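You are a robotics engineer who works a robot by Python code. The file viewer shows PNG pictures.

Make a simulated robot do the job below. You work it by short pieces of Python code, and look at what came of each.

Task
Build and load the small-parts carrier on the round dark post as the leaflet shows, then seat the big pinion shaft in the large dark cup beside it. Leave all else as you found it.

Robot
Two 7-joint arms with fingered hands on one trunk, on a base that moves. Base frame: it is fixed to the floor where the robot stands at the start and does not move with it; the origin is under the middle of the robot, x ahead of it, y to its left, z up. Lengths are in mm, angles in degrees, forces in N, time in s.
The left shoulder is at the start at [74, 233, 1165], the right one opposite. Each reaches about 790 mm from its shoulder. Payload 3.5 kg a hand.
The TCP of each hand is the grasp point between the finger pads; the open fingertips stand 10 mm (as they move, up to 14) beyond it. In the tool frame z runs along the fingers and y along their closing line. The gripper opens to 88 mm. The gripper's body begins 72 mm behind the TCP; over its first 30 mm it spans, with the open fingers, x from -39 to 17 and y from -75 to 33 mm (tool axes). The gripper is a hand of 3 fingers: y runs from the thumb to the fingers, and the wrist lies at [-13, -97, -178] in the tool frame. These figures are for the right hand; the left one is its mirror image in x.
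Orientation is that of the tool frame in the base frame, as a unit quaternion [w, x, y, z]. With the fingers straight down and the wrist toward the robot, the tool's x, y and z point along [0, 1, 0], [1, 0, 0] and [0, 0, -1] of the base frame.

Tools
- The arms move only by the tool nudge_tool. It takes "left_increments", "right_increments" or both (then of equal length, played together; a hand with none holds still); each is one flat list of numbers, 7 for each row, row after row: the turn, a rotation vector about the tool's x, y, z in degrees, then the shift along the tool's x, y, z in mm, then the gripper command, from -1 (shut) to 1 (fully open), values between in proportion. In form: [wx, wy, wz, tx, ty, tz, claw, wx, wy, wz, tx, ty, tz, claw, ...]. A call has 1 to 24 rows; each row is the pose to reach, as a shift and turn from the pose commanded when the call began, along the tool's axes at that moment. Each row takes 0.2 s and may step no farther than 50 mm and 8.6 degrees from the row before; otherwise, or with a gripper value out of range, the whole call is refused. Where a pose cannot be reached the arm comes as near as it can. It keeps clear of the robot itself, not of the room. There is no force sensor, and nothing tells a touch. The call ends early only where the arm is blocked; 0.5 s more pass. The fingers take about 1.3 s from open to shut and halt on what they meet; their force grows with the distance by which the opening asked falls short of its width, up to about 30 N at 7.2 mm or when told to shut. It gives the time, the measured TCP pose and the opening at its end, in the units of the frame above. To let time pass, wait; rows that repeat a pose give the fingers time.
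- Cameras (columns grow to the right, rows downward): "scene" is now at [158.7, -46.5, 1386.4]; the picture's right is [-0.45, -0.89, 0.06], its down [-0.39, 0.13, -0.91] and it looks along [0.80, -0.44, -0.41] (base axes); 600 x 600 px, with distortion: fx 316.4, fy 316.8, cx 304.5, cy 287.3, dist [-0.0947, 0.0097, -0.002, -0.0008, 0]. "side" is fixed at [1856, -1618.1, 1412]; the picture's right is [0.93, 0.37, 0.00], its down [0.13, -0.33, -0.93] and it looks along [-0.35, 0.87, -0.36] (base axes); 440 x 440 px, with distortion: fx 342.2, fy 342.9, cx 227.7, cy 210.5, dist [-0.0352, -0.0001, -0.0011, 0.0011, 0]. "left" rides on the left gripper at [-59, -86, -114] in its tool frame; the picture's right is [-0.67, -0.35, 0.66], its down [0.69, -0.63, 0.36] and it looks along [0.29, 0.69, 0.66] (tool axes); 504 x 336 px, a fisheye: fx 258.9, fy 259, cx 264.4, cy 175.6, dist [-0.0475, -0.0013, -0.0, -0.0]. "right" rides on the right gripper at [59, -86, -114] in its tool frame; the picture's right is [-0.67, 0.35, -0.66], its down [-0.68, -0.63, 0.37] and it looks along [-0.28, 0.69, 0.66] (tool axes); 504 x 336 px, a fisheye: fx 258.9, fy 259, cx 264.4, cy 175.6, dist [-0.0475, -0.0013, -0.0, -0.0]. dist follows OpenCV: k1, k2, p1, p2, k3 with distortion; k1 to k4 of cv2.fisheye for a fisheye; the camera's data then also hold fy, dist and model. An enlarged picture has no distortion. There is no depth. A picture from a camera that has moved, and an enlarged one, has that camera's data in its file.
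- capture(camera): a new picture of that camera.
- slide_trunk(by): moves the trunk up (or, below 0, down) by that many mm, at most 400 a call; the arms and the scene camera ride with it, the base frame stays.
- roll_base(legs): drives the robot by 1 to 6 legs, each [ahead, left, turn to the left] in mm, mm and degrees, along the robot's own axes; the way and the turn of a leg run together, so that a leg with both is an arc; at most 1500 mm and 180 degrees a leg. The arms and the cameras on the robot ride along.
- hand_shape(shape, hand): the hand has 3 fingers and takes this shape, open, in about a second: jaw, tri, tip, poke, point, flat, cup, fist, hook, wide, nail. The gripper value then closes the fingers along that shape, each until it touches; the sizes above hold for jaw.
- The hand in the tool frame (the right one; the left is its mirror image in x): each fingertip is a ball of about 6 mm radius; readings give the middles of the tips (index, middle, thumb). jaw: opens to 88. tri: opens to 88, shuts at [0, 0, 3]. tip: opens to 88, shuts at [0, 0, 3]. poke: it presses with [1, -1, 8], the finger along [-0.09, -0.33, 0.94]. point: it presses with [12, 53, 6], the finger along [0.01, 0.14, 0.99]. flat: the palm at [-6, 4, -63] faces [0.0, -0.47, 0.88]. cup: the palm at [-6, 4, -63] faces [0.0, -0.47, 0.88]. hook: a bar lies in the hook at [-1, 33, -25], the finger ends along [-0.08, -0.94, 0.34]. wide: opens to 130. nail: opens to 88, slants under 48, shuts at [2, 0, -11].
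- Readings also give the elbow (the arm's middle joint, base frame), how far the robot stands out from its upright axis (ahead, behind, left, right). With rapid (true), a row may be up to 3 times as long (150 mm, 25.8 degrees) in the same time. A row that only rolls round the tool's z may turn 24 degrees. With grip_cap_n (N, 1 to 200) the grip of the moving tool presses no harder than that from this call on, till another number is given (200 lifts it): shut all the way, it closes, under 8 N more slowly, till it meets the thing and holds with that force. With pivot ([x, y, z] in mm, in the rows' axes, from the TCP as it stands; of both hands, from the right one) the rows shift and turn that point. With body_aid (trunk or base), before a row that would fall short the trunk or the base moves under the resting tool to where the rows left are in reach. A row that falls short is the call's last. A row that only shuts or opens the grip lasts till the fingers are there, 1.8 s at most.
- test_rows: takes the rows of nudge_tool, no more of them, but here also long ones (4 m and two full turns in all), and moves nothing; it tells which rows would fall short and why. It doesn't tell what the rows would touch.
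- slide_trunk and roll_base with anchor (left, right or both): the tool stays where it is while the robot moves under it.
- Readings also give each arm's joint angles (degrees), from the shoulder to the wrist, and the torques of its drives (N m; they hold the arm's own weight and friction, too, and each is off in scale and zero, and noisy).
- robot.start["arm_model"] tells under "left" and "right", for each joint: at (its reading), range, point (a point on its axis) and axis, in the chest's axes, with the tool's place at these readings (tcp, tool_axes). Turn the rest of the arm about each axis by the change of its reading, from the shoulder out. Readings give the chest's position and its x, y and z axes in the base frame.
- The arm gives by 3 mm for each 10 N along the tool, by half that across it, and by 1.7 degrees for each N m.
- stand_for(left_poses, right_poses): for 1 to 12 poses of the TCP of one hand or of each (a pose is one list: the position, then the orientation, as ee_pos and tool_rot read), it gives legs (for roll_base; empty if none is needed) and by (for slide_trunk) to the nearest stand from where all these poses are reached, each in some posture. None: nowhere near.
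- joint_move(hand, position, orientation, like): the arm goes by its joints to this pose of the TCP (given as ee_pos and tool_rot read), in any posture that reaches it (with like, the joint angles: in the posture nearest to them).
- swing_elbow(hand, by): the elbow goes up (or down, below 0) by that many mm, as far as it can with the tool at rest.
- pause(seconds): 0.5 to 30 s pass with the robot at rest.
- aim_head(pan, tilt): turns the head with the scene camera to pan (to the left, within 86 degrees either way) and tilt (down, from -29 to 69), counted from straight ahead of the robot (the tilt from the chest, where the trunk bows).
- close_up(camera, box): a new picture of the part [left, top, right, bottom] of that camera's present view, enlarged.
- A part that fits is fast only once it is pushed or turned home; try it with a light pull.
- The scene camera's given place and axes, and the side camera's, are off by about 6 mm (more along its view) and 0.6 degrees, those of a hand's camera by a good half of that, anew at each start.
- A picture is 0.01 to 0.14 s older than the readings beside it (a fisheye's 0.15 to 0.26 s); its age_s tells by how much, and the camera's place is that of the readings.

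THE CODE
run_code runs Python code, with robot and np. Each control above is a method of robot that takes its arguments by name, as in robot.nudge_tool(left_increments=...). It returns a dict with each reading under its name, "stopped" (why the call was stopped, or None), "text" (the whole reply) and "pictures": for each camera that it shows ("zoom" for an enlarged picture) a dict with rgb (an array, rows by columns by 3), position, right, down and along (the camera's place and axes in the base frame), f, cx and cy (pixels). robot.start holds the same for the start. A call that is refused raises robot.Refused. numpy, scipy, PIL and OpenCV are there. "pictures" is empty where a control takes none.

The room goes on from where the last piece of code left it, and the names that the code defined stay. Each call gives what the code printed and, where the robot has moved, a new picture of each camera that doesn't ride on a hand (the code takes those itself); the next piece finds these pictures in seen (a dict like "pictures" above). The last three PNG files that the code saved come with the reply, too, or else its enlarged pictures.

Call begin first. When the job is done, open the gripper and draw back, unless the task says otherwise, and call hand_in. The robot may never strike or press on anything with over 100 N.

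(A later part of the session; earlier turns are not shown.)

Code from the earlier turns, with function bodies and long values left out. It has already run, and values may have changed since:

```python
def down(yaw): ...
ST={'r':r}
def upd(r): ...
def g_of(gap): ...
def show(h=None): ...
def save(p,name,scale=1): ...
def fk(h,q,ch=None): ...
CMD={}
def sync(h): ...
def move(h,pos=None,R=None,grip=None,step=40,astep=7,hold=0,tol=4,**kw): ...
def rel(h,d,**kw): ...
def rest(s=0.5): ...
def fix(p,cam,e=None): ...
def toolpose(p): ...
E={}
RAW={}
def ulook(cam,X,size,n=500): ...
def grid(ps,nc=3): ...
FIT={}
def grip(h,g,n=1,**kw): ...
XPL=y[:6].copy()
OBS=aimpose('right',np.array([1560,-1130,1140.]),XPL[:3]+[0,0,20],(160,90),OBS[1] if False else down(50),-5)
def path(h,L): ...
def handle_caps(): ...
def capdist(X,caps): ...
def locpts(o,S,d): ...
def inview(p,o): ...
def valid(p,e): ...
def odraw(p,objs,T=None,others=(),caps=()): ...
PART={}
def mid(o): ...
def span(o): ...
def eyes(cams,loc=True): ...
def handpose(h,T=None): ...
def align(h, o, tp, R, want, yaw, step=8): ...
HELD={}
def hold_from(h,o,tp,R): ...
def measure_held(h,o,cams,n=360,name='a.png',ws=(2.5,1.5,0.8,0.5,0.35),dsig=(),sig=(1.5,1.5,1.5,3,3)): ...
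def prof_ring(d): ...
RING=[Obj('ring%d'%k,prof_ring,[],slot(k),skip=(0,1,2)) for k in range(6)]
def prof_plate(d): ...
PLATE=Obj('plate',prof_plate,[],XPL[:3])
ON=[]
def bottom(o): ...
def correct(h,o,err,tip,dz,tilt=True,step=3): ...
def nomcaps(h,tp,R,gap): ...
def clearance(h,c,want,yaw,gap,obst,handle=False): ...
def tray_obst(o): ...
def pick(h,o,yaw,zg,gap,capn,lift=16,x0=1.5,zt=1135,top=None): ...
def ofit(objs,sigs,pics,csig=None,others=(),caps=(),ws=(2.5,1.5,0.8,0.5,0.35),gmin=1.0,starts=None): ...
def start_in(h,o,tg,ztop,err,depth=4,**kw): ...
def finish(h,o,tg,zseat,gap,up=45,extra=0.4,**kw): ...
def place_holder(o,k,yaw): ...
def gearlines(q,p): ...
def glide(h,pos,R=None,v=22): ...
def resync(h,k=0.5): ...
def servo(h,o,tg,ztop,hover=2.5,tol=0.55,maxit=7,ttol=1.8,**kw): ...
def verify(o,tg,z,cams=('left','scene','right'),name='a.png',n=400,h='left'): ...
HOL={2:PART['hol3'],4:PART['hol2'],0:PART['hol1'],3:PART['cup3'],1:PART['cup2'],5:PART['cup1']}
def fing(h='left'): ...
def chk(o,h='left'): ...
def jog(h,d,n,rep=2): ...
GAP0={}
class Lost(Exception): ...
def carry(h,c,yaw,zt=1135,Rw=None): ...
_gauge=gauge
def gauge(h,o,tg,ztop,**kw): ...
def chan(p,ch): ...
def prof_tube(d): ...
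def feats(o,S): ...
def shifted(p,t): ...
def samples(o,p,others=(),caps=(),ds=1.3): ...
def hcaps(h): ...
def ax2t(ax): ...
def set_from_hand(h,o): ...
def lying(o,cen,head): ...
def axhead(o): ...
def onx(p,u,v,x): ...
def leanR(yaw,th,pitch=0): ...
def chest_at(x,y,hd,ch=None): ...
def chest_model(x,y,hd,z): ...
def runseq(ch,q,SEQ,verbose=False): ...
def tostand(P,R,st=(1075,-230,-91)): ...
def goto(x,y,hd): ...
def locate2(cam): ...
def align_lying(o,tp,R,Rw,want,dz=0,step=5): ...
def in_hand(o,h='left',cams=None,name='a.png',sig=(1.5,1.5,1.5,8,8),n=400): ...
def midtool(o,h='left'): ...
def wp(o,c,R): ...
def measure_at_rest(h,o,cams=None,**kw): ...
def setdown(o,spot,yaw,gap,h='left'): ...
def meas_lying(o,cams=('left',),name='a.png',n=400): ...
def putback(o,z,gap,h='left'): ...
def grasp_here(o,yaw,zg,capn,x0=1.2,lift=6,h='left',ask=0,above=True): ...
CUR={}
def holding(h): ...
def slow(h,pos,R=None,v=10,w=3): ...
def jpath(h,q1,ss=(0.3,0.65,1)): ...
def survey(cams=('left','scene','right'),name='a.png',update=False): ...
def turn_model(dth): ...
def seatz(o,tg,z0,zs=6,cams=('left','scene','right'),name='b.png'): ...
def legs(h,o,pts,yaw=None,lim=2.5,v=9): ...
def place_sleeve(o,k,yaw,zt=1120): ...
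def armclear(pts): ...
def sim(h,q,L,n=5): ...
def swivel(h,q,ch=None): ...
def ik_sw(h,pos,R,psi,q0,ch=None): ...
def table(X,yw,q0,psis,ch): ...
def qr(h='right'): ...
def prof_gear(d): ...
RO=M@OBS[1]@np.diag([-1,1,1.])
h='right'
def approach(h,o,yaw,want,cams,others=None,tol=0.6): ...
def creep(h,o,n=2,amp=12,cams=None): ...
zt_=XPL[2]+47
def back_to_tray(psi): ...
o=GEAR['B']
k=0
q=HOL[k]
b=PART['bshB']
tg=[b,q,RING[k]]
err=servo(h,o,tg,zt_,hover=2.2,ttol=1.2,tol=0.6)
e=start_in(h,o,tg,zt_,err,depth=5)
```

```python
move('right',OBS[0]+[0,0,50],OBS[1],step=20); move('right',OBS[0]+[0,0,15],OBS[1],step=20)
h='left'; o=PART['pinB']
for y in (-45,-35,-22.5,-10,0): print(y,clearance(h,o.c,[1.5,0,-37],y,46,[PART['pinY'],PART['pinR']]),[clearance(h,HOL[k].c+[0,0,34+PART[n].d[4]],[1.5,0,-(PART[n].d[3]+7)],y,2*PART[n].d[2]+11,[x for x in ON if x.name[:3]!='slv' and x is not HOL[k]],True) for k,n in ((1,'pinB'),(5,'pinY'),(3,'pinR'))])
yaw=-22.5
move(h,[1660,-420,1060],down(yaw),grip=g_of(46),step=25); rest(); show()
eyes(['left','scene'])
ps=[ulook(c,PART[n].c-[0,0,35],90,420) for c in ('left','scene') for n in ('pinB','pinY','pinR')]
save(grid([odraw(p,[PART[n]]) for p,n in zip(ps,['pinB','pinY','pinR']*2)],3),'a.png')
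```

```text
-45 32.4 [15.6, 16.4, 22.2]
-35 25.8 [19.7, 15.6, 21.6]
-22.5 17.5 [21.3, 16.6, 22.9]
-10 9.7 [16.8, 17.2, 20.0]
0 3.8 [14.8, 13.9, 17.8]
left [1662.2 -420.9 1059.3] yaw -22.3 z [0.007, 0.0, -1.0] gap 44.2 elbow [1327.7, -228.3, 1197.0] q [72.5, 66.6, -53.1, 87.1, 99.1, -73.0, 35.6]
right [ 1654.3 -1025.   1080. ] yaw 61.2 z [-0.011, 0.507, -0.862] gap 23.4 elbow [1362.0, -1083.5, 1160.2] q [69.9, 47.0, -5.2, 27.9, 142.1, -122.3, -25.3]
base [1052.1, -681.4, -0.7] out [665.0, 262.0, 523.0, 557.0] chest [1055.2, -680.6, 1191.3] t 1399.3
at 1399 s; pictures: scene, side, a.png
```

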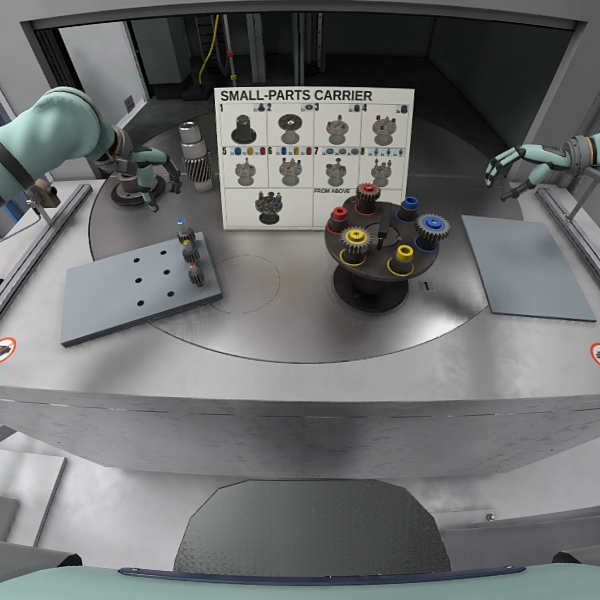

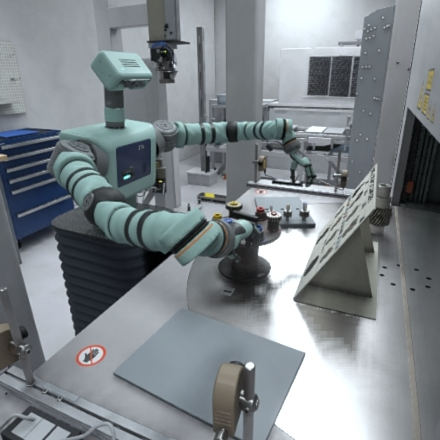

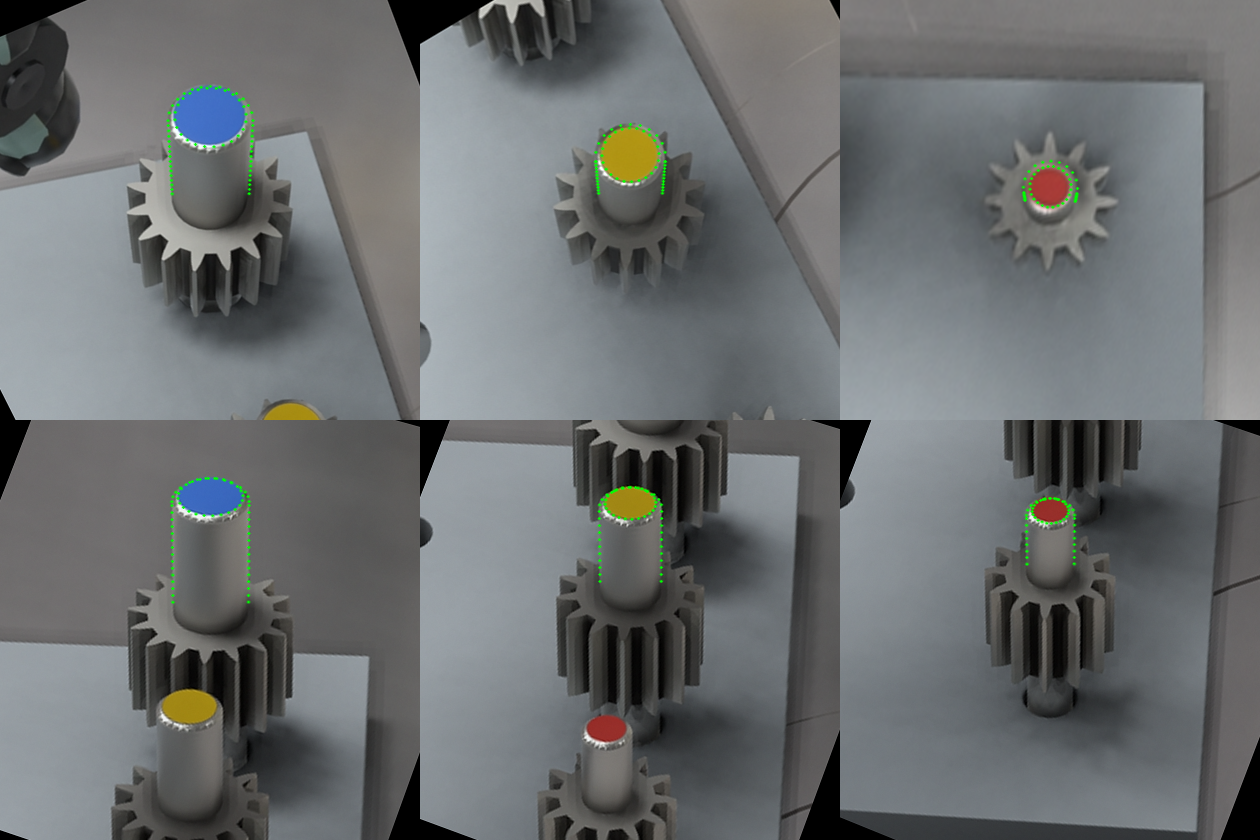

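```python
yaw=-30; want=[1.6,0,-39]
g=o.c-down(yaw)@np.array([1.6,0,22]); move(h,g,down(yaw),step=15); rest()
L=approach(h,o,yaw,want,['left','scene']); print(L); fing(h); show()
```

```text
pinB at [1685.3 -422.3  985.3] in tool [ 0.8  0.1 19.1] {'pinB/left': [67, 91], 'pinB/scene': [82, 92]} tilt [ 0.26 -0.07]
pinB at [1685.  -422.4  985.4] in tool [  1.9  -2.2 -18.1] {'pinB/left': [86, 94], 'pinB/scene': [82, 90]} tilt [ 0.14 -0.05]
pinB at [1685.  -422.4  985.4] in tool [  1.    0.8 -39.2] {'pinB/left': [48, 51], 'pinB/scene': [80, 93]} tilt [ 0.04 -0.04]
pinB at [1685.1 -422.4  985.4] in tool [  1.    0.5 -38.6] {'pinB/left': [48, 52], 'pinB/scene': [80, 91]} tilt [ 0.05 -0.04]
[  1.028   0.477 -38.611]
   gap 44.2 [[-4.7, 29.7, 3.3], [9.4, 28.8, 2.9], [-0.5, -29.9, 3.0]]
left [1684.3 -424.6  946.6] yaw -29.7 z [0.004, -0.002, -1.0] gap 44.2 elbow [1336.3, -251.9, 1133.5] q [63.0, 56.7, -52.3, 74.8, 95.0, -61.4, 14.8]
right [ 1654.2 -1025.7  1079.6] yaw 61.2 z [-0.011, 0.507, -0.862] gap 23.4 elbow [1362.0, -1083.5, 1160.2] q [69.8, 47.0, -5.2, 27.9, 142.1, -122.3, -25.3]
base [1052.1, -681.4, -0.7] out [686.0, 262.0, 501.0, 557.0] chest [1055.2, -680.7, 1191.3] t 1406.0
at 1406 s; pictures: scene, side, a.png
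```

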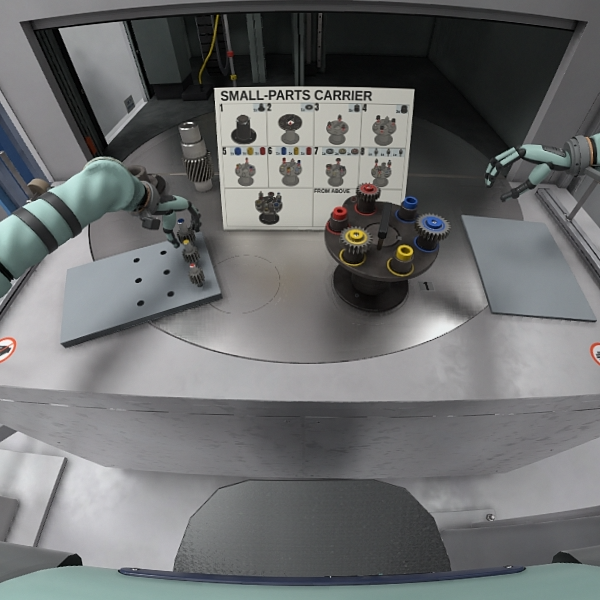

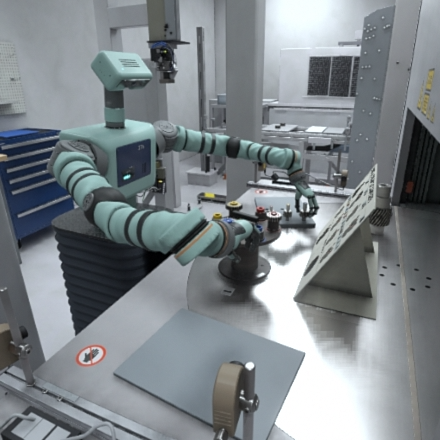

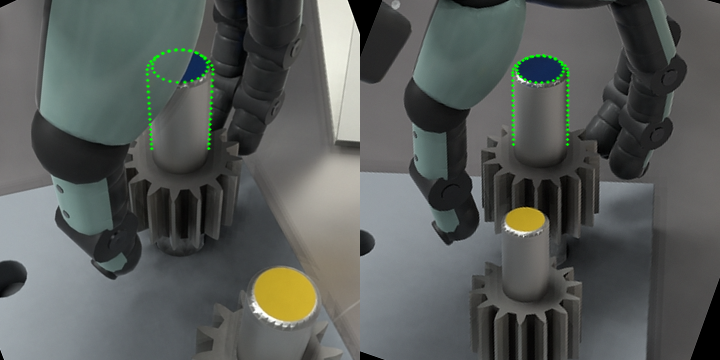

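```python
grip(h,-1,3,grip_cap_n=14); fing(h); GAP0[h]=ST['r'][h+'_finger_gap']; rel(h,[0,0,26],step=2); rest(1); fing(h); show()
eyes(['left','scene']); set_from_hand(h,o); o.skip=(3,4)
ps=[ulook(c,mid(o),110,600) for c in ('left','scene')]
save(grid([odraw(p,[o],None,(),hcaps(h)) for p in ps]+ps,2),'a.png'); print(o.c)
```

```text
gap 26.0 [[-5.1, 19.6, 3.1], [9.6, 18.5, 2.3], [-0.1, -19.1, 1.9]]
   gap 25.5 [[-5.1, 19.6, 3.1], [9.6, 18.5, 2.3], [0.4, -18.7, 1.9]]
left [1684.3 -423.2  972.6] yaw -29.7 z [0.004, -0.002, -1.0] gap 25.5 elbow [1338.3, -248.8, 1149.0] q [65.1, 58.1, -51.8, 76.1, 97.0, -64.4, 16.6]
right [ 1654.5 -1025.6  1079.5] yaw 61.2 z [-0.011, 0.507, -0.862] gap 23.4 elbow [1362.0, -1083.5, 1160.2] q [69.8, 47.1, -5.2, 28.0, 142.1, -122.3, -25.2]
base [1052.1, -681.4, -0.7] out [681.0, 262.0, 504.0, 557.0] chest [1056.3, -681.0, 1190.5] t 1411.8
[1685.409 -422.528 1010.704]
at 1412 s; pictures: scene, side, a.png
```

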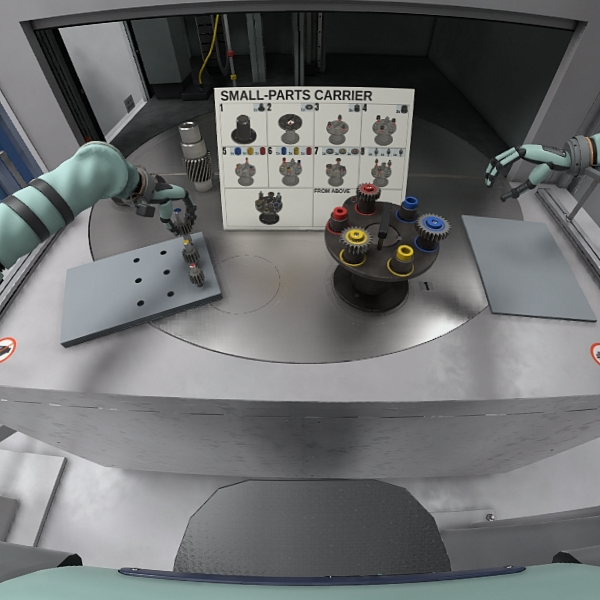

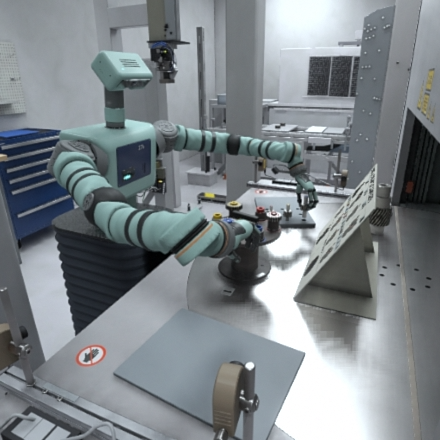

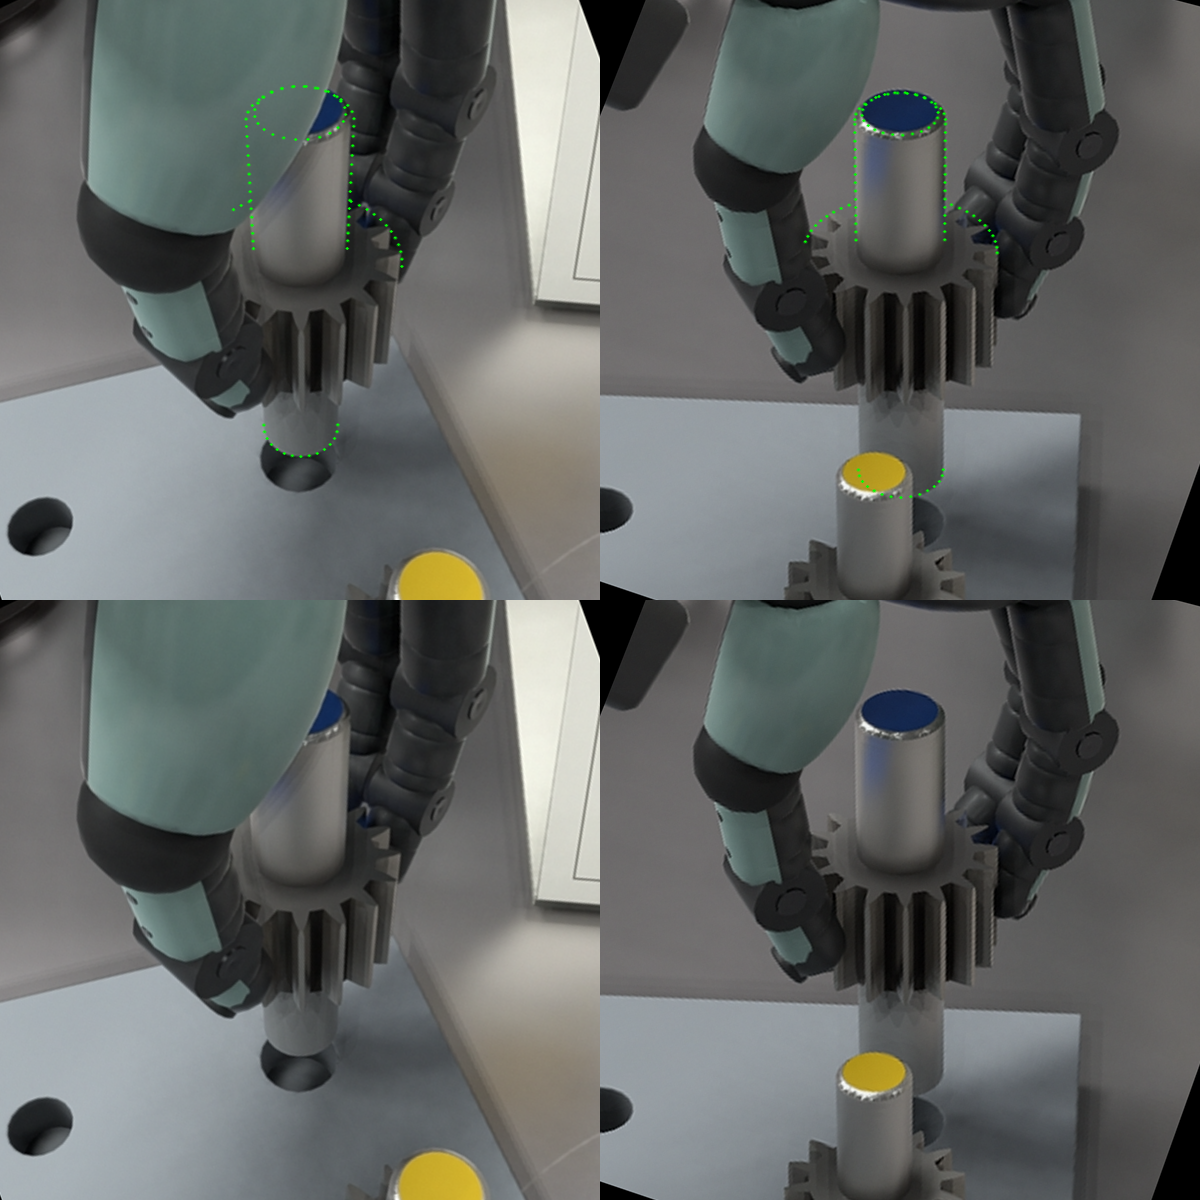

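```python
CUR[h]=o; slow(h,CMD[h][0]+[0,0,70],v=7); rest()
_hc=hcaps
def hcaps(h):
    out=_hc(h); tp,R=toolpose(fix(RAW[h],h,E[h])); g=ST['r'][h+'_finger_gap']
    out.append((tp+R@[0,-24-g*0.35,-42],tp+R@[0,-17-g*0.2,-72],16.5)); return out
o.skip=(4,5)
ps=measure_held(h,o,['left','scene','right'],n=500,dsig=(0,2),sig=(1,1,1,2,2)); print(o.d,FIT['frac'])
```

```text
pinB held [1686.6 -422.6 1081. ] tilt [-0.7  0.6] in tool [  2.2   1.5 -38.3] [0.8 0.3] {'pinB/left': [56, 65], 'pinB/scene': [131, 139], 'pinB/right': [104, 136]} gap 25.5
[ 8.039 82.309 17.6   30.    54.     6.751] 0.8558823529411764
at 1415 s; pictures: scene, side, a.png
```

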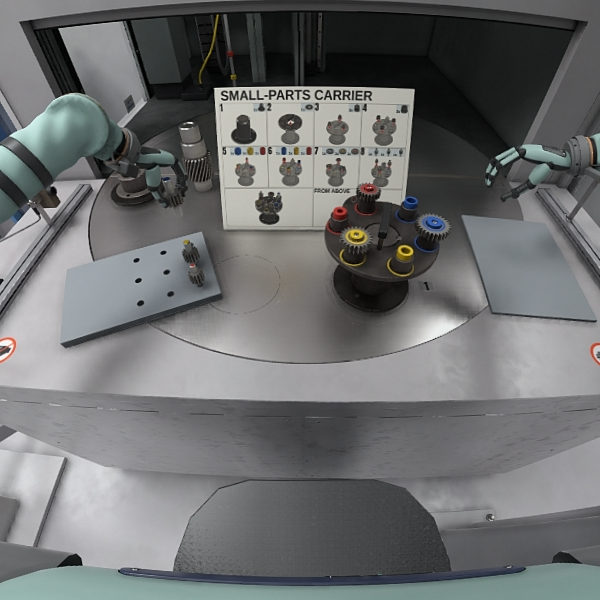

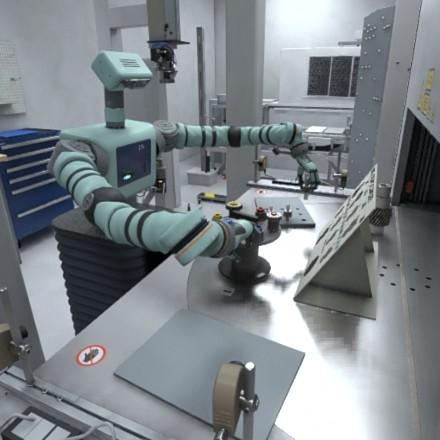

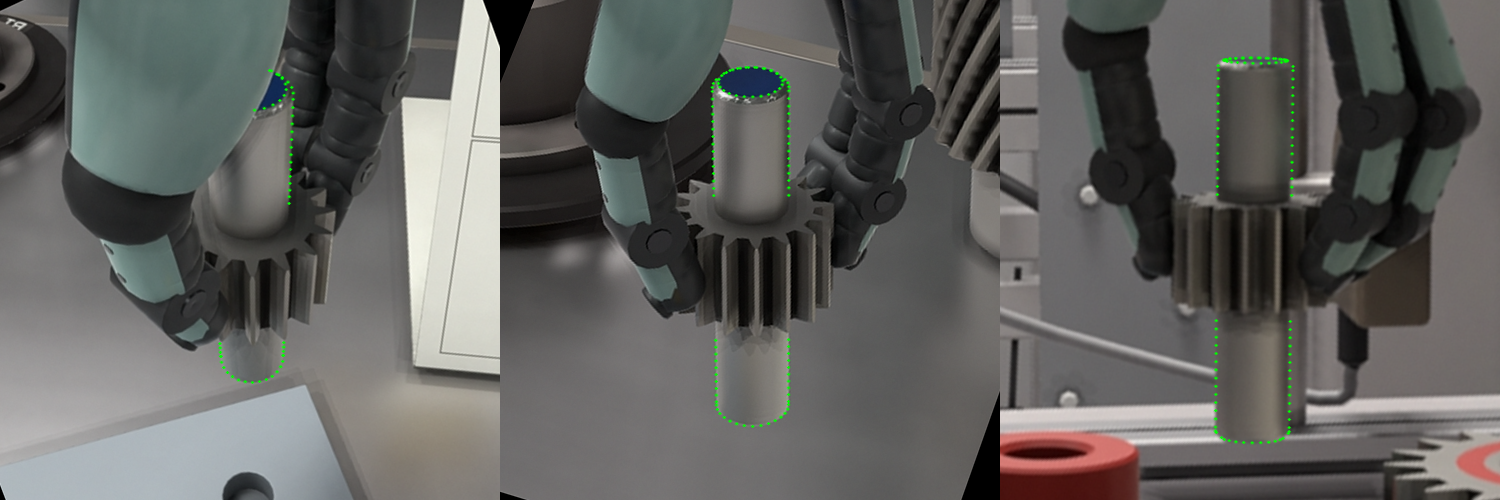

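```python
o.d[1]=82.1
def legs(h,o,pts,lim=2.5,v=9,cams=None):
    ref=HELD[h][0].copy()
    for p in pts:
        slow(h,p[:3],None if len(p)<4 else down(p[3]),v=v); rest(); in_hand(o,h=h,sig=(1.5,1.5,1.5,3,3),cams=cams)
        d=HELD[h][0]-ref
        if np.linalg.norm(d)>lim: raise Lost('slid by %s'%np.round(d,1))
legs(h,o,[(1640,-560,1045),(1635,-620,1142)],lim=3,cams=['left','scene','right'])
k=1; q=HOL[k]; b=PART['slvB']; tg=[b,q,RING[k]]; zs=XPL[2]+34.2
path(h,[((q.c[0],q.c[1],1142),-30),((q.c[0],q.c[1],1085),-30)])
carry(h,np.r_[b.c[:2],zs+82+10],-30,zt=1142); rest(); show()
e,tip=gauge(h,o,tg,zs,n=520)
```

```text
pinB mid [1643.2 -558.3 1039.3] axis [0.02 0.01 1.  ] mid in tool [1.6 1.3 3. ] axis in tool [ 0.02  0.01 -1.  ] fit 0.85 gap 25.4 [[-5.1, 19.6, 3.1], [9.6, 18.5, 2.3], [0.7, -19.5, 2.1]]
pinB mid [1637.6 -618.6 1136.8] axis [0.02 0.01 1.  ] mid in tool [1.5 1.  2.7] axis in tool [ 0.01  0.   -1.  ] fit 0.72 gap 25.4 [[-5.1, 19.6, 3.1], [9.6, 18.5, 2.3], [0.7, -19.5, 2.1]]
[1637. -863. 1142.] {'clear': 467, 'endclear': 467, 'err': np.float64(0.1), 'q': array([110.,   2., -62.,  35.,  95., -81.,  51.]), 'elbow': array([1381., -585., 1263.])}
[1637. -863. 1085.] {'clear': 467, 'endclear': 467, 'err': np.float64(0.0), 'q': array([104.,   3., -66.,  41.,  90., -76.,  55.]), 'elbow': array([1391., -573., 1232.])}
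left [1635.7 -863.  1118.7] yaw -30.1 z [0.015, 0.011, -1.0] gap 26.0 elbow [1390.7, -572.1, 1249.5] q [106.8, 3.8, -62.6, 42.3, 90.9, -80.9, 55.9]
right [ 1654.9 -1027.2  1079.7] yaw 61.2 z [-0.011, 0.507, -0.862] gap 23.4 elbow [1362.0, -1083.5, 1160.2] q [69.7, 47.0, -5.2, 28.4, 142.1, -122.2, -25.1]
base [1052.1, -681.4, -0.7] out [642.0, 262.0, 310.0, 558.0] chest [1056.6, -683.1, 1191.7] t 1436.8
pinB tip err [ 0.01 -1.02  5.7 ] tilt [-1.7  1.1] in tool [  4.1   1.2 -35.8] tg [0.1 0.1] pinBL 52/64 pinBS 46/50 pinBR 82/129 slvBL 53/134 slvBS 87/141 slvBR 92/162 cup2L 77/134 cup2S 93/135 cup2R 83/136 ring1L 82/91 ring1S 72/80 ring1R 71/87
at 1437 s; pictures: scene, side, a.png
```

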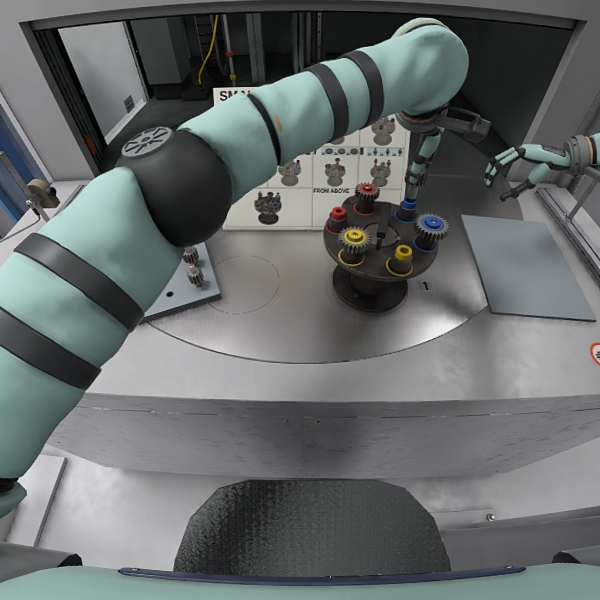

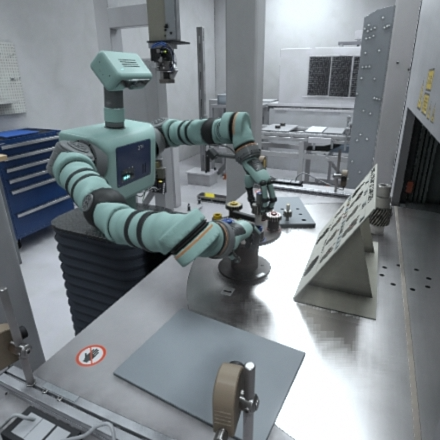

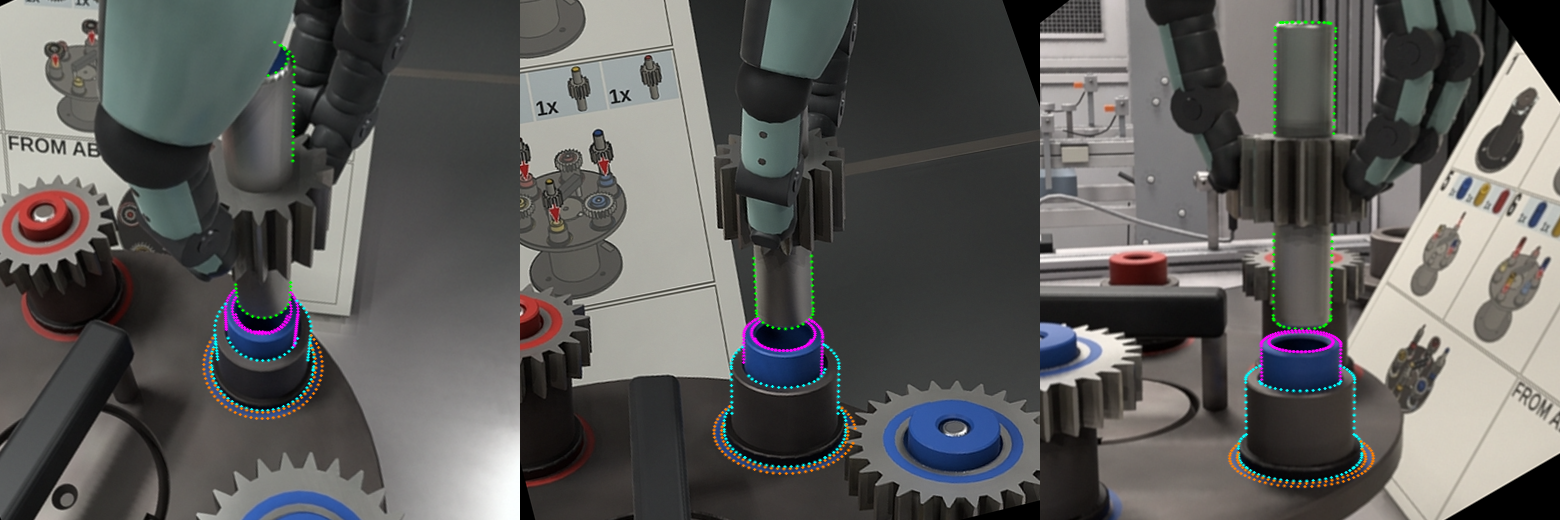

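```python
_gauge1=_gauge
def _gauge2(h,o,tg,ztop,cams=('left','scene','right'),n=400,name='a.png',ws=(2.5,1.5,0.8,0.5,0.35),tsig=0.3,seed=True):
    eyes(cams)
    if seed: set_from_hand(h,o)
    c0=tg[0].c[:2]; up=o.c-o.R()[:,2]*o.d[3]*0.6
    ps=[ulook(c,np.r_[c0,ztop-6],66,n) for c in cams]+[ulook(c,up,52,n) for c in cams]
    cp=hcaps(h)+handle_caps(); oth=[q for q in ON if q not in tg and q is not o]+[PLATE]; t2=[q.copy() for q in tg]
    T=ofit([o]+t2,[[1.5,1.5,1.5,2,2]]+[[tsig,tsig,0,0,0] if q.fn is not prof_ring else [0]*5 for q in tg],ps,{'left':0.5,'right':0.5,'scene':0.5},others=oth,caps=cp,ws=ws)
    tp,R=handpose(h,T); hold_from(h,o,tp,R)
    tip=o.c+o.R()[:,2]*bottom(o); err=np.r_[tip[:2]-t2[0].c[:2],tip[2]-ztop]
    print(o.name,'tip err',np.round(err,2),'tilt',np.round(o.t,1),'in tool',np.round(HELD[h][0],1),'tg',np.round(t2[0].c[:2]-tg[0].c[:2],1),' '.join('%s %d/%d'%(k.split('/')[0]+k.split('/')[1][0].upper(),*v) for k,v in FIT['st'].items()))
    if name: save(grid([odraw(p,[o]+t2,T,oth,cp) for p in ps[len(cams):]+ps[:len(cams)]],len(cams)),name)
    return err,tip
def gauge(h,o,tg,ztop,**kw):
    holding(h); return (_gauge2 if o.name[:3]=='pin' else _gauge1)(h,o,tg,ztop,**kw)
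err=servo(h,o,tg,zs,hover=2.0,ttol=1.0,tol=0.55); print(err)
```

```text
pinB tip err [-0.05 -0.91  5.89] tilt [-1.7  1.2] in tool [  4.    1.  -35.9] tg [-0.1 -0. ] pinBL 56/60 pinBS 1/1 pinBR 59/67 slvBL 93/139 slvBS 107/140 slvBR 128/175 cup2L 94/130 cup2S 91/125 cup2R 104/128 ring1L 91/92 ring1S 56/60 ring1R 60/60
pinB tip err [-1.06 -0.91  2.07] tilt [-0.1  0.1] in tool [  4.    1.  -35.8] tg [-0.1 -0. ] pinBL 57/61 pinBR 77/96 slvBL 92/129 slvBS 103/131 slvBR 103/132 cup2L 97/131 cup2S 88/120 cup2R 103/130 ring1L 91/91 ring1S 58/62 ring1R 62/62
pinB tip err [-0.67 -0.17  2.18] tilt [-0.1  0.3] in tool [  3.5   0.8 -36. ] tg [-0.1 -0. ] pinBL 58/61 pinBR 72/88 slvBL 91/133 slvBS 110/132 slvBR 100/133 cup2L 94/129 cup2S 91/121 cup2R 101/130 ring1L 91/91 ring1S 58/61 ring1R 62/62
pinB tip err [0.14 0.22 1.93] tilt [-0.1  0.4] in tool [  3.7   1.2 -35.7] tg [-0.1 -0. ] pinBL 58/61 pinBR 83/94 slvBL 94/131 slvBS 108/130 slvBR 107/132 cup2L 92/128 cup2S 93/124 cup2R 103/130 ring1L 91/91 ring1S 58/61 ring1R 62/62
[0.143 0.216 1.93 ]
at 1440 s; pictures: scene, side, a.png
```

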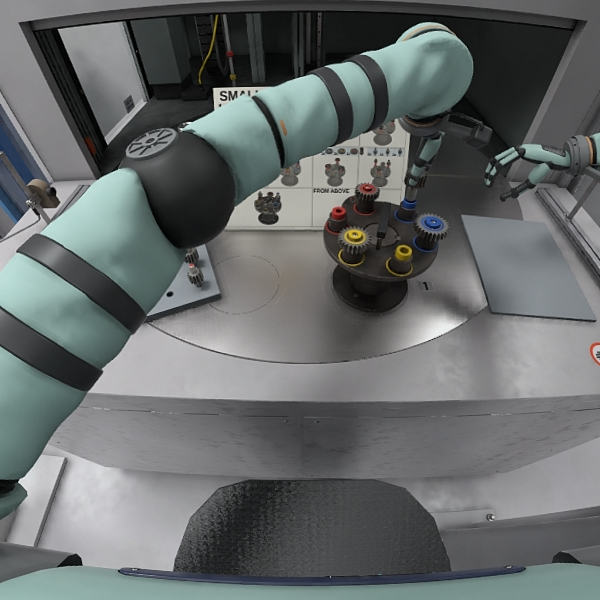

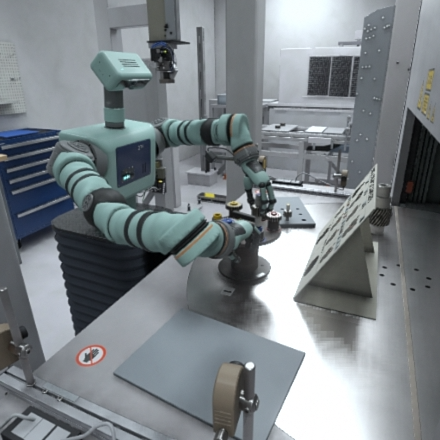

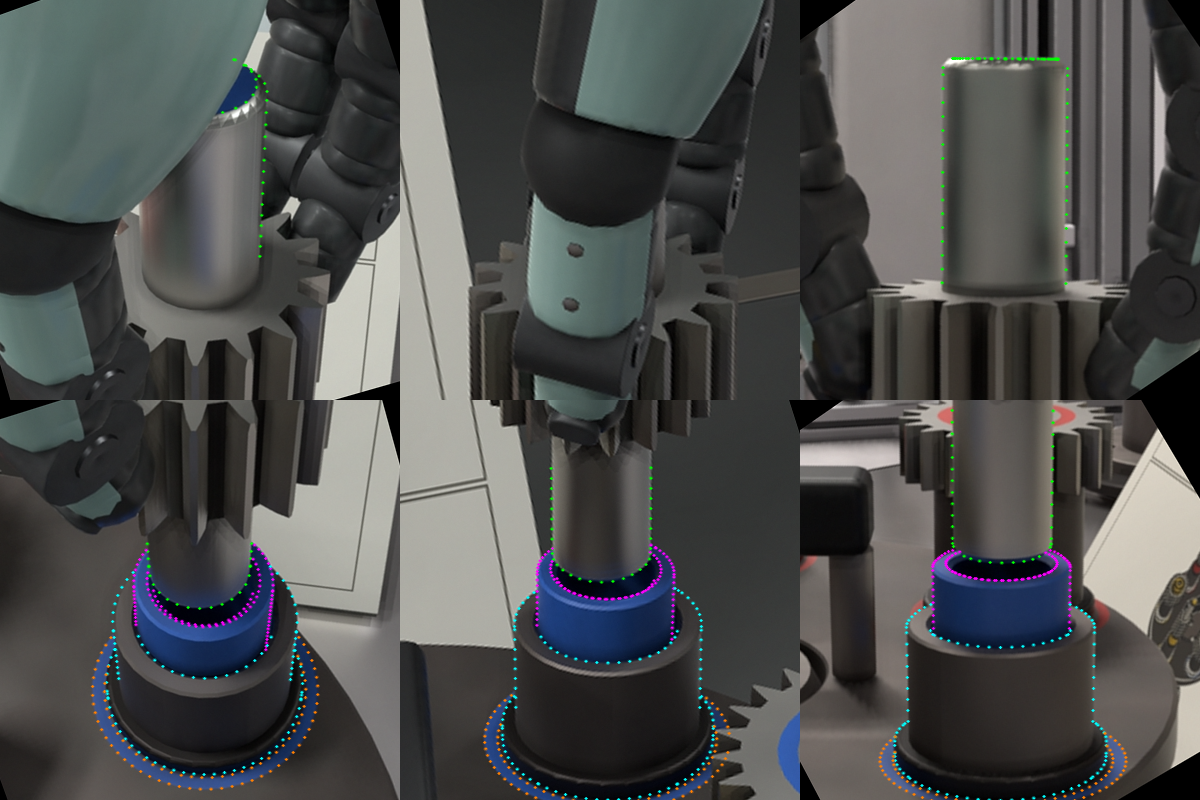

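```python
_iv=inview
def inview(p,o): return True if o.name[:3] in('pin','big') else _iv(p,o)
err,tip=gauge(h,o,tg,zs)
if np.hypot(*err[:2])<0.7: e=start_in(h,o,tg,zs,err,depth=6)
show()
```

```text
pinB tip err [0.25 0.14 1.84] tilt [-0.1  0.3] in tool [  3.7   1.1 -35.8] tg [-0.1 -0. ] pinBL 58/61 pinBS 49/49 pinBR 117/147 slvBL 97/135 slvBS 111/131 slvBR 111/133 cup2L 90/127 cup2S 92/123 cup2R 106/129 ring1L 91/91 ring1S 58/62 ring1R 62/62
pinB tip err [ 0.19 -0.37 -5.93] tilt [ 0.  -0.6] in tool [  2.8   0.3 -36. ] tg [0.2 0.1] pinBL 45/46 pinBS 21/21 pinBR 109/121 slvBL 79/110 slvBS 97/130 slvBR 99/124 cup2L 95/125 cup2S 90/123 cup2R 108/130 ring1L 89/90 ring1S 58/63 ring1R 46/58
entered
left [1635.2 -862.4 1106.3] yaw -30.0 z [0.033, 0.04, -0.999] gap 26.2 elbow [1385.1, -569.9, 1242.8] q [106.1, 3.2, -63.9, 43.0, 89.0, -80.7, 56.6]
right [ 1653.7 -1026.3  1080.3] yaw 61.2 z [-0.011, 0.507, -0.862] gap 23.4 elbow [1362.0, -1083.5, 1160.2] q [69.7, 47.0, -5.2, 28.4, 142.0, -122.2, -25.1]
base [1052.1, -681.4, -0.7] out [642.0, 262.0, 310.0, 558.0] chest [1056.6, -683.2, 1191.7] t 1442.5
at 1443 s; pictures: scene, side, a.png
```

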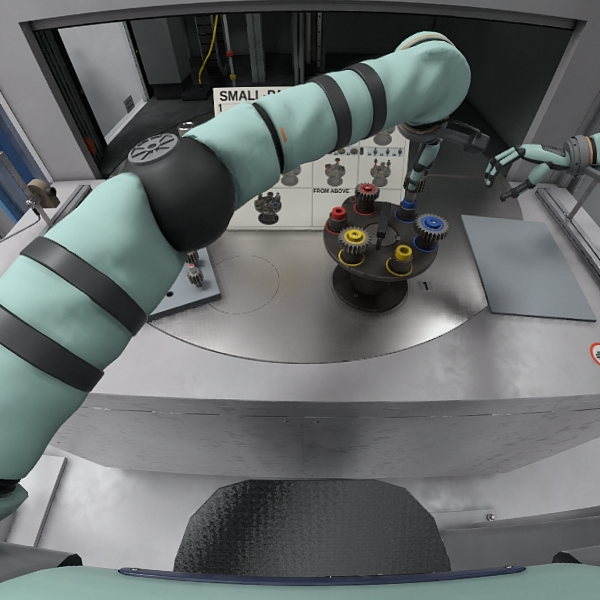

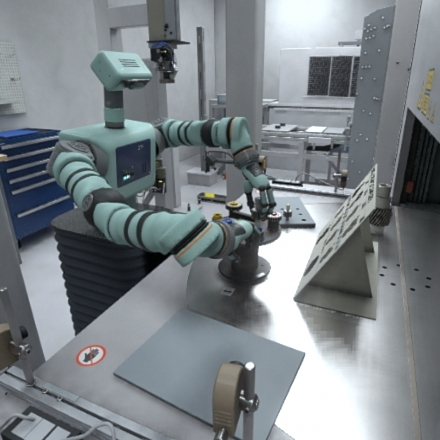

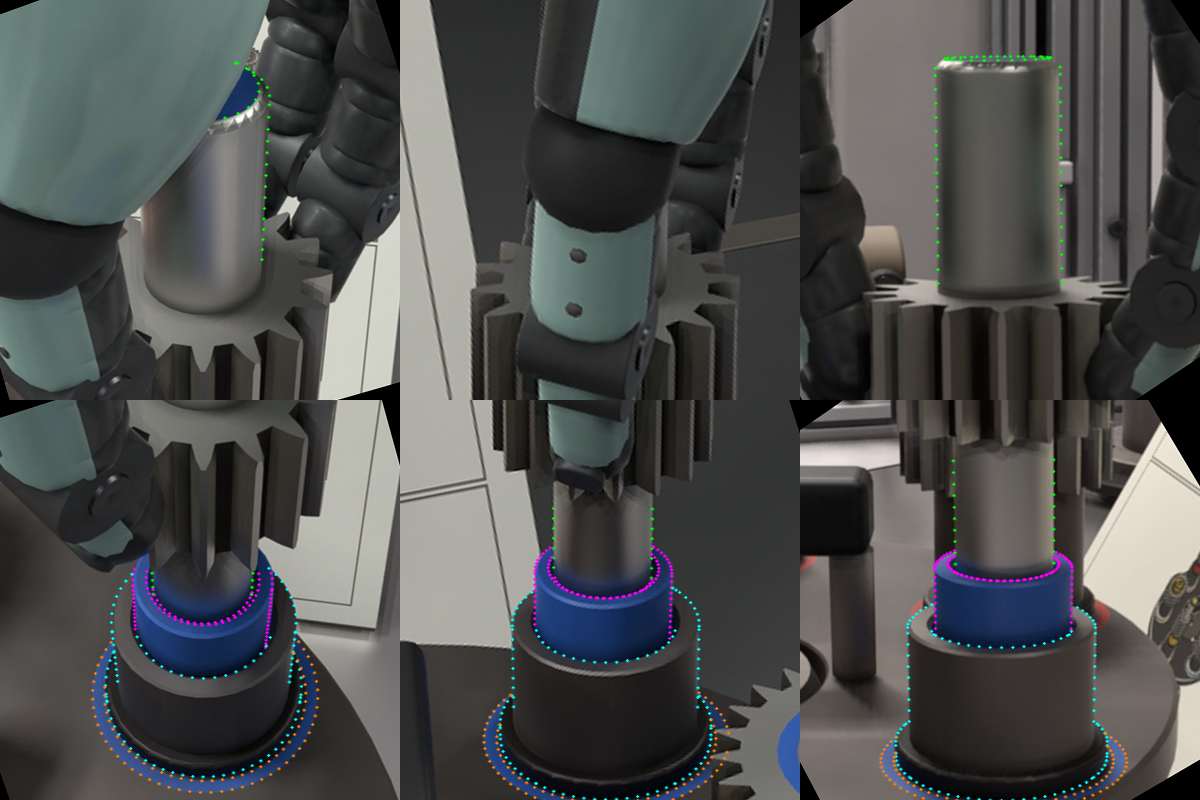

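```python
def sink(h,o,tg,zs,e,gap,total=28):
    while e[2]>-(total-3.5):
        d=min(10,total-1.5+e[2]); z0=e[2]; ax=o.c[:2]-tg[0].c[:2]
        rel(h,[-0.35*ax[0],-0.35*ax[1],-d],step=1.5); rest(); e,tip=gauge(h,o,tg,zs)
        if z0-e[2]<d-2.5 or np.linalg.norm(o.t)>2.5: print('JAM?'); return False
    grip(h,g_of(gap),2); CUR[h]=None; rel(h,[0,0,o.d[3]+35],step=8); rest()
    o.c=np.r_[tg[0].c[:2],zs+o.d[4]]; o.t=np.zeros(2); e,tip=_gauge2(h,o,tg,zs,seed=False,name='b.png')
    print('top over plate %.2f'%(o.c[2]-XPL[2])); ON.append(o); return True
print(sink(h,o,tg,zs,e,46)); show()
```

```text
pinB tip err [  0.1   -0.26 -15.18] tilt [ 0.3 -0.6] in tool [  2.9   0.6 -36.1] tg [0.3 0.2] pinBS 8/8 pinBR 99/102 pinBL 33/38 slvBL 44/59 slvBS 101/124 slvBR 94/127 cup2L 98/117 cup2S 97/121 cup2R 109/129 ring1L 88/89 ring1S 57/62 ring1R 29/58
pinB tip err [  0.4   -0.05 -26.26] tilt [-0.4 -0.2] in tool [  3.2   0.5 -36.1] tg [0. 0.] pinBL 34/37 pinBR 76/82 slvBL 0/4 slvBS 5/13 slvBR 18/26 cup2L 92/106 cup2S 80/117 cup2R 110/126 ring1L 88/89 ring1S 57/62 ring1R 61/62
pinB tip err [  0.49  -0.28 -28.02] tilt [-0.1 -0.1] in tool [ 0.2  0.2 31.4] tg [ 0.1 -0.1] pinBL 123/129 pinBS 95/98 pinBR 94/99 slvBS 2/12 slvBR 15/22 cup2L 71/88 cup2S 77/112 cup2R 115/127 ring1L 92/92 ring1S 55/60 ring1R 55/61
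top over plate 88.28
True
left [1636.1 -863.8 1151. ] yaw -30.1 z [0.034, 0.041, -0.999] gap 45.8 elbow [1379.0, -587.5, 1271.9] q [112.0, 2.4, -62.4, 36.7, 94.6, -83.6, 53.3]
right [ 1653.4 -1026.   1080.5] yaw 61.2 z [-0.011, 0.507, -0.862] gap 23.4 elbow [1361.0, -1081.0, 1156.4] q [69.6, 47.2, -5.2, 28.9, 142.2, -122.2, -24.7]
base [1052.2, -681.4, -0.7] out [642.0, 262.0, 310.0, 558.0] chest [1055.8, -683.3, 1190.2] t 1451.2
at 1451 s; pictures: scene, side, a.png, b.png
```

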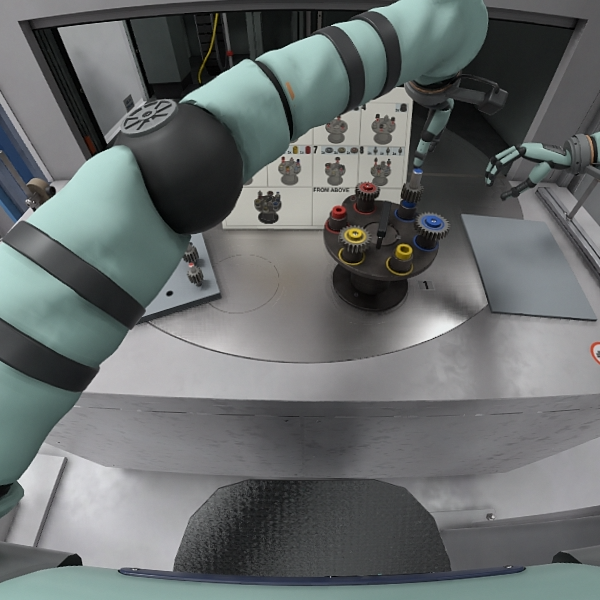

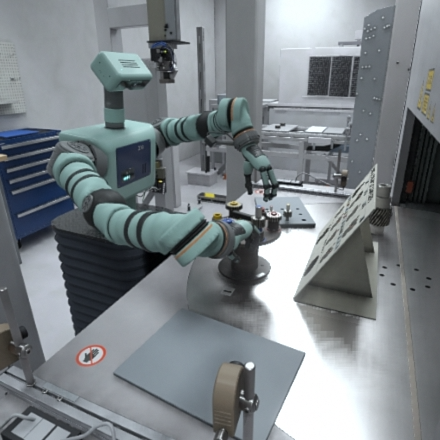

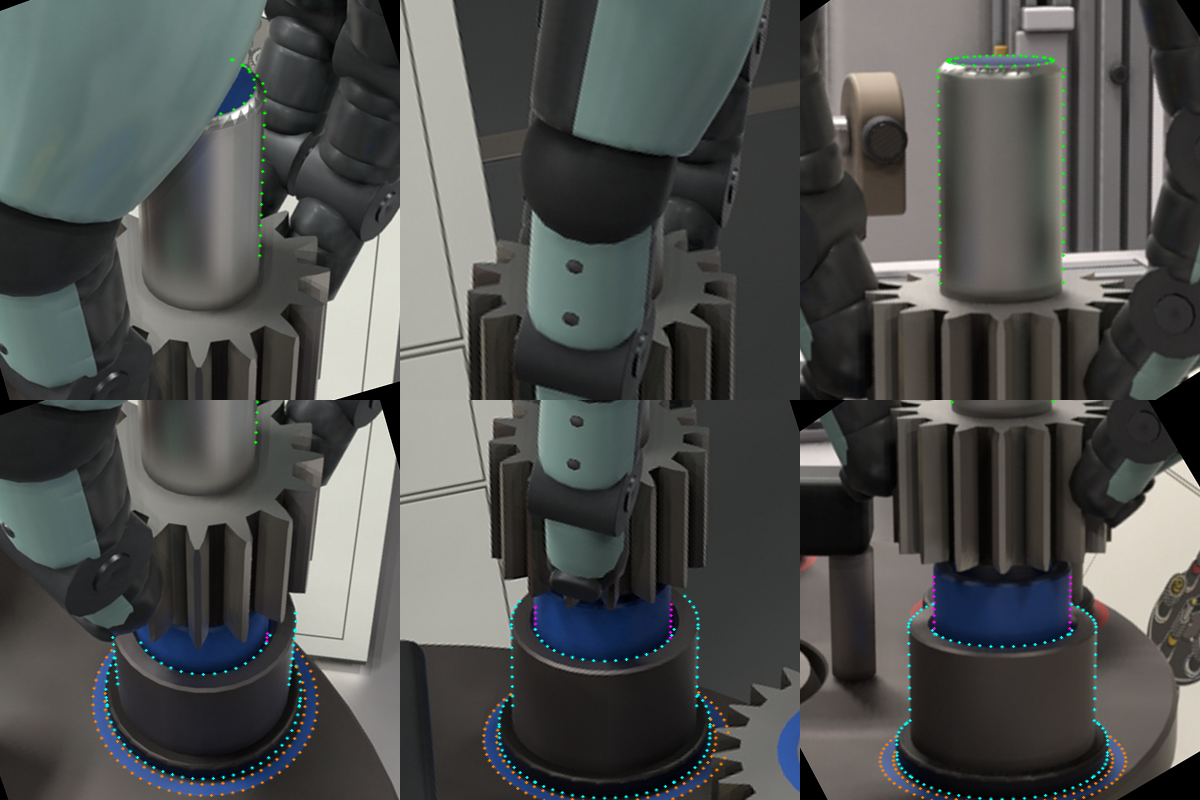

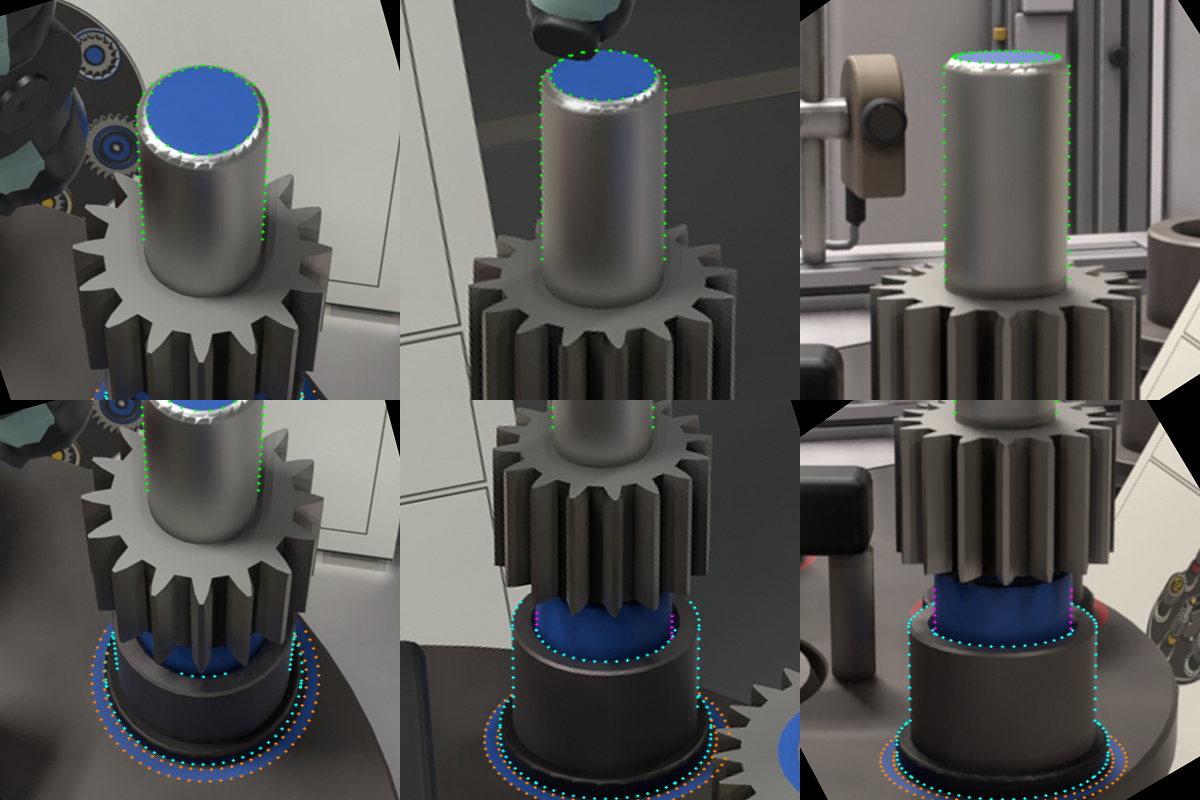

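```python
def fetch_pin(o,yaw,capn):
    gap=2*o.d[2]+11; resync(h,1.0)
    move(h,[1600,-640,1160],down(-25),grip=g_of(gap),step=25)
    g=o.c-down(yaw)@np.array([1.6,0,22]); move(h,[g[0],g[1],1070],down(yaw),step=30); move(h,g,step=15); rest()
    want=[1.5,0,-(o.d[3]+10.5)]; print('clr',clearance(h,o.c,want,yaw,gap,tray_obst(o)))
    L=approach(h,o,yaw,want,['left','scene']); print(L)
    if L is None or np.hypot(L[0]-1.5,L[1])>1.4: return False
    grip(h,-1,3,grip_cap_n=capn); fing(h); GAP0[h]=ST['r'][h+'_finger_gap']; rel(h,[0,0,26],step=2); rest(1); fing(h); CUR[h]=o
    slow(h,CMD[h][0]+[0,0,65],v=7); rest(); o.skip=(4,5)
    measure_held(h,o,['left','scene','right'],n=500,dsig=(0,2),sig=(1,1,1,2,2)); print(o.d,FIT['frac']); return True
o=PART['pinY']; print(fetch_pin(o,-32,14)); show()
```

```text
clr 25.7
pinY at [1628.1 -445.9  979. ] in tool [-1.3  0.9 21.5] {'pinY/left': [59, 70], 'pinY/scene': [66, 70]} tilt [0.03 0.07]
pinY at [1628.1 -445.9  979. ] in tool [  2.5   0.6 -14.9] {'pinY/left': [52, 58], 'pinY/scene': [67, 73]} tilt [0.04 0.07]
pinY at [1628.1 -445.8  979. ] in tool [  1.8  -0.3 -33.8] {'pinY/left': [33, 33], 'pinY/scene': [64, 71]} tilt [0.02 0.08]
pinY at [1628.2 -445.8  979. ] in tool [  0.8  -0.1 -34.5] {'pinY/left': [32, 36], 'pinY/scene': [62, 71]} tilt [-0.09 -0.27]
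pinY at [1628.1 -445.9  979. ] in tool [  2.2  -0.  -34. ] {'pinY/left': [32, 32], 'pinY/scene': [65, 71]} tilt [-0.1  -0.27]
pinY at [1628.1 -445.9  979. ] in tool [  1.5   0.1 -34.7] {'pinY/left': [30, 33], 'pinY/scene': [63, 71]} tilt [-0.13  0.24]
[  1.486   0.136 -34.673]
   gap 23.8 [[-5.1, 17.1, 2.9], [10.7, 17.0, 3.2], [-0.6, -17.7, 2.7]]
   gap 22.7 [[-5.1, 17.1, 2.9], [8.5, 16.9, 3.8], [-0.6, -17.7, 2.7]]
pinY held [1629.8 -446.7 1071.7] tilt [-1.2  1.5] in tool [  2.2   0.5 -35.1] [1.9 0.4] {'pinY/left': [54, 59], 'pinY/scene': [107, 120], 'pinY/right': [82, 100]} gap 22.8
[ 6.473 76.346 15.4   24.    47.     5.257] 0.8709677419354839
True
left [1628.8 -448.8 1036.4] yaw -31.6 z [-0.002, 0.003, -1.0] gap 22.8 elbow [1317.5, -220.0, 1183.1] q [67.7, 67.3, -50.5, 95.0, 100.1, -71.8, 30.8]
right [ 1653.6 -1025.8  1080.4] yaw 61.2 z [-0.011, 0.507, -0.862] gap 23.4 elbow [1359.9, -1081.8, 1153.4] q [69.8, 47.3, -5.7, 28.4, 142.7, -122.1, -25.1]
base [1052.1, -681.4, -0.7] out [642.0, 262.0, 532.0, 557.0] chest [1056.6, -681.8, 1190.1] t 1474.8
at 1475 s; pictures: scene, side, a.png
```

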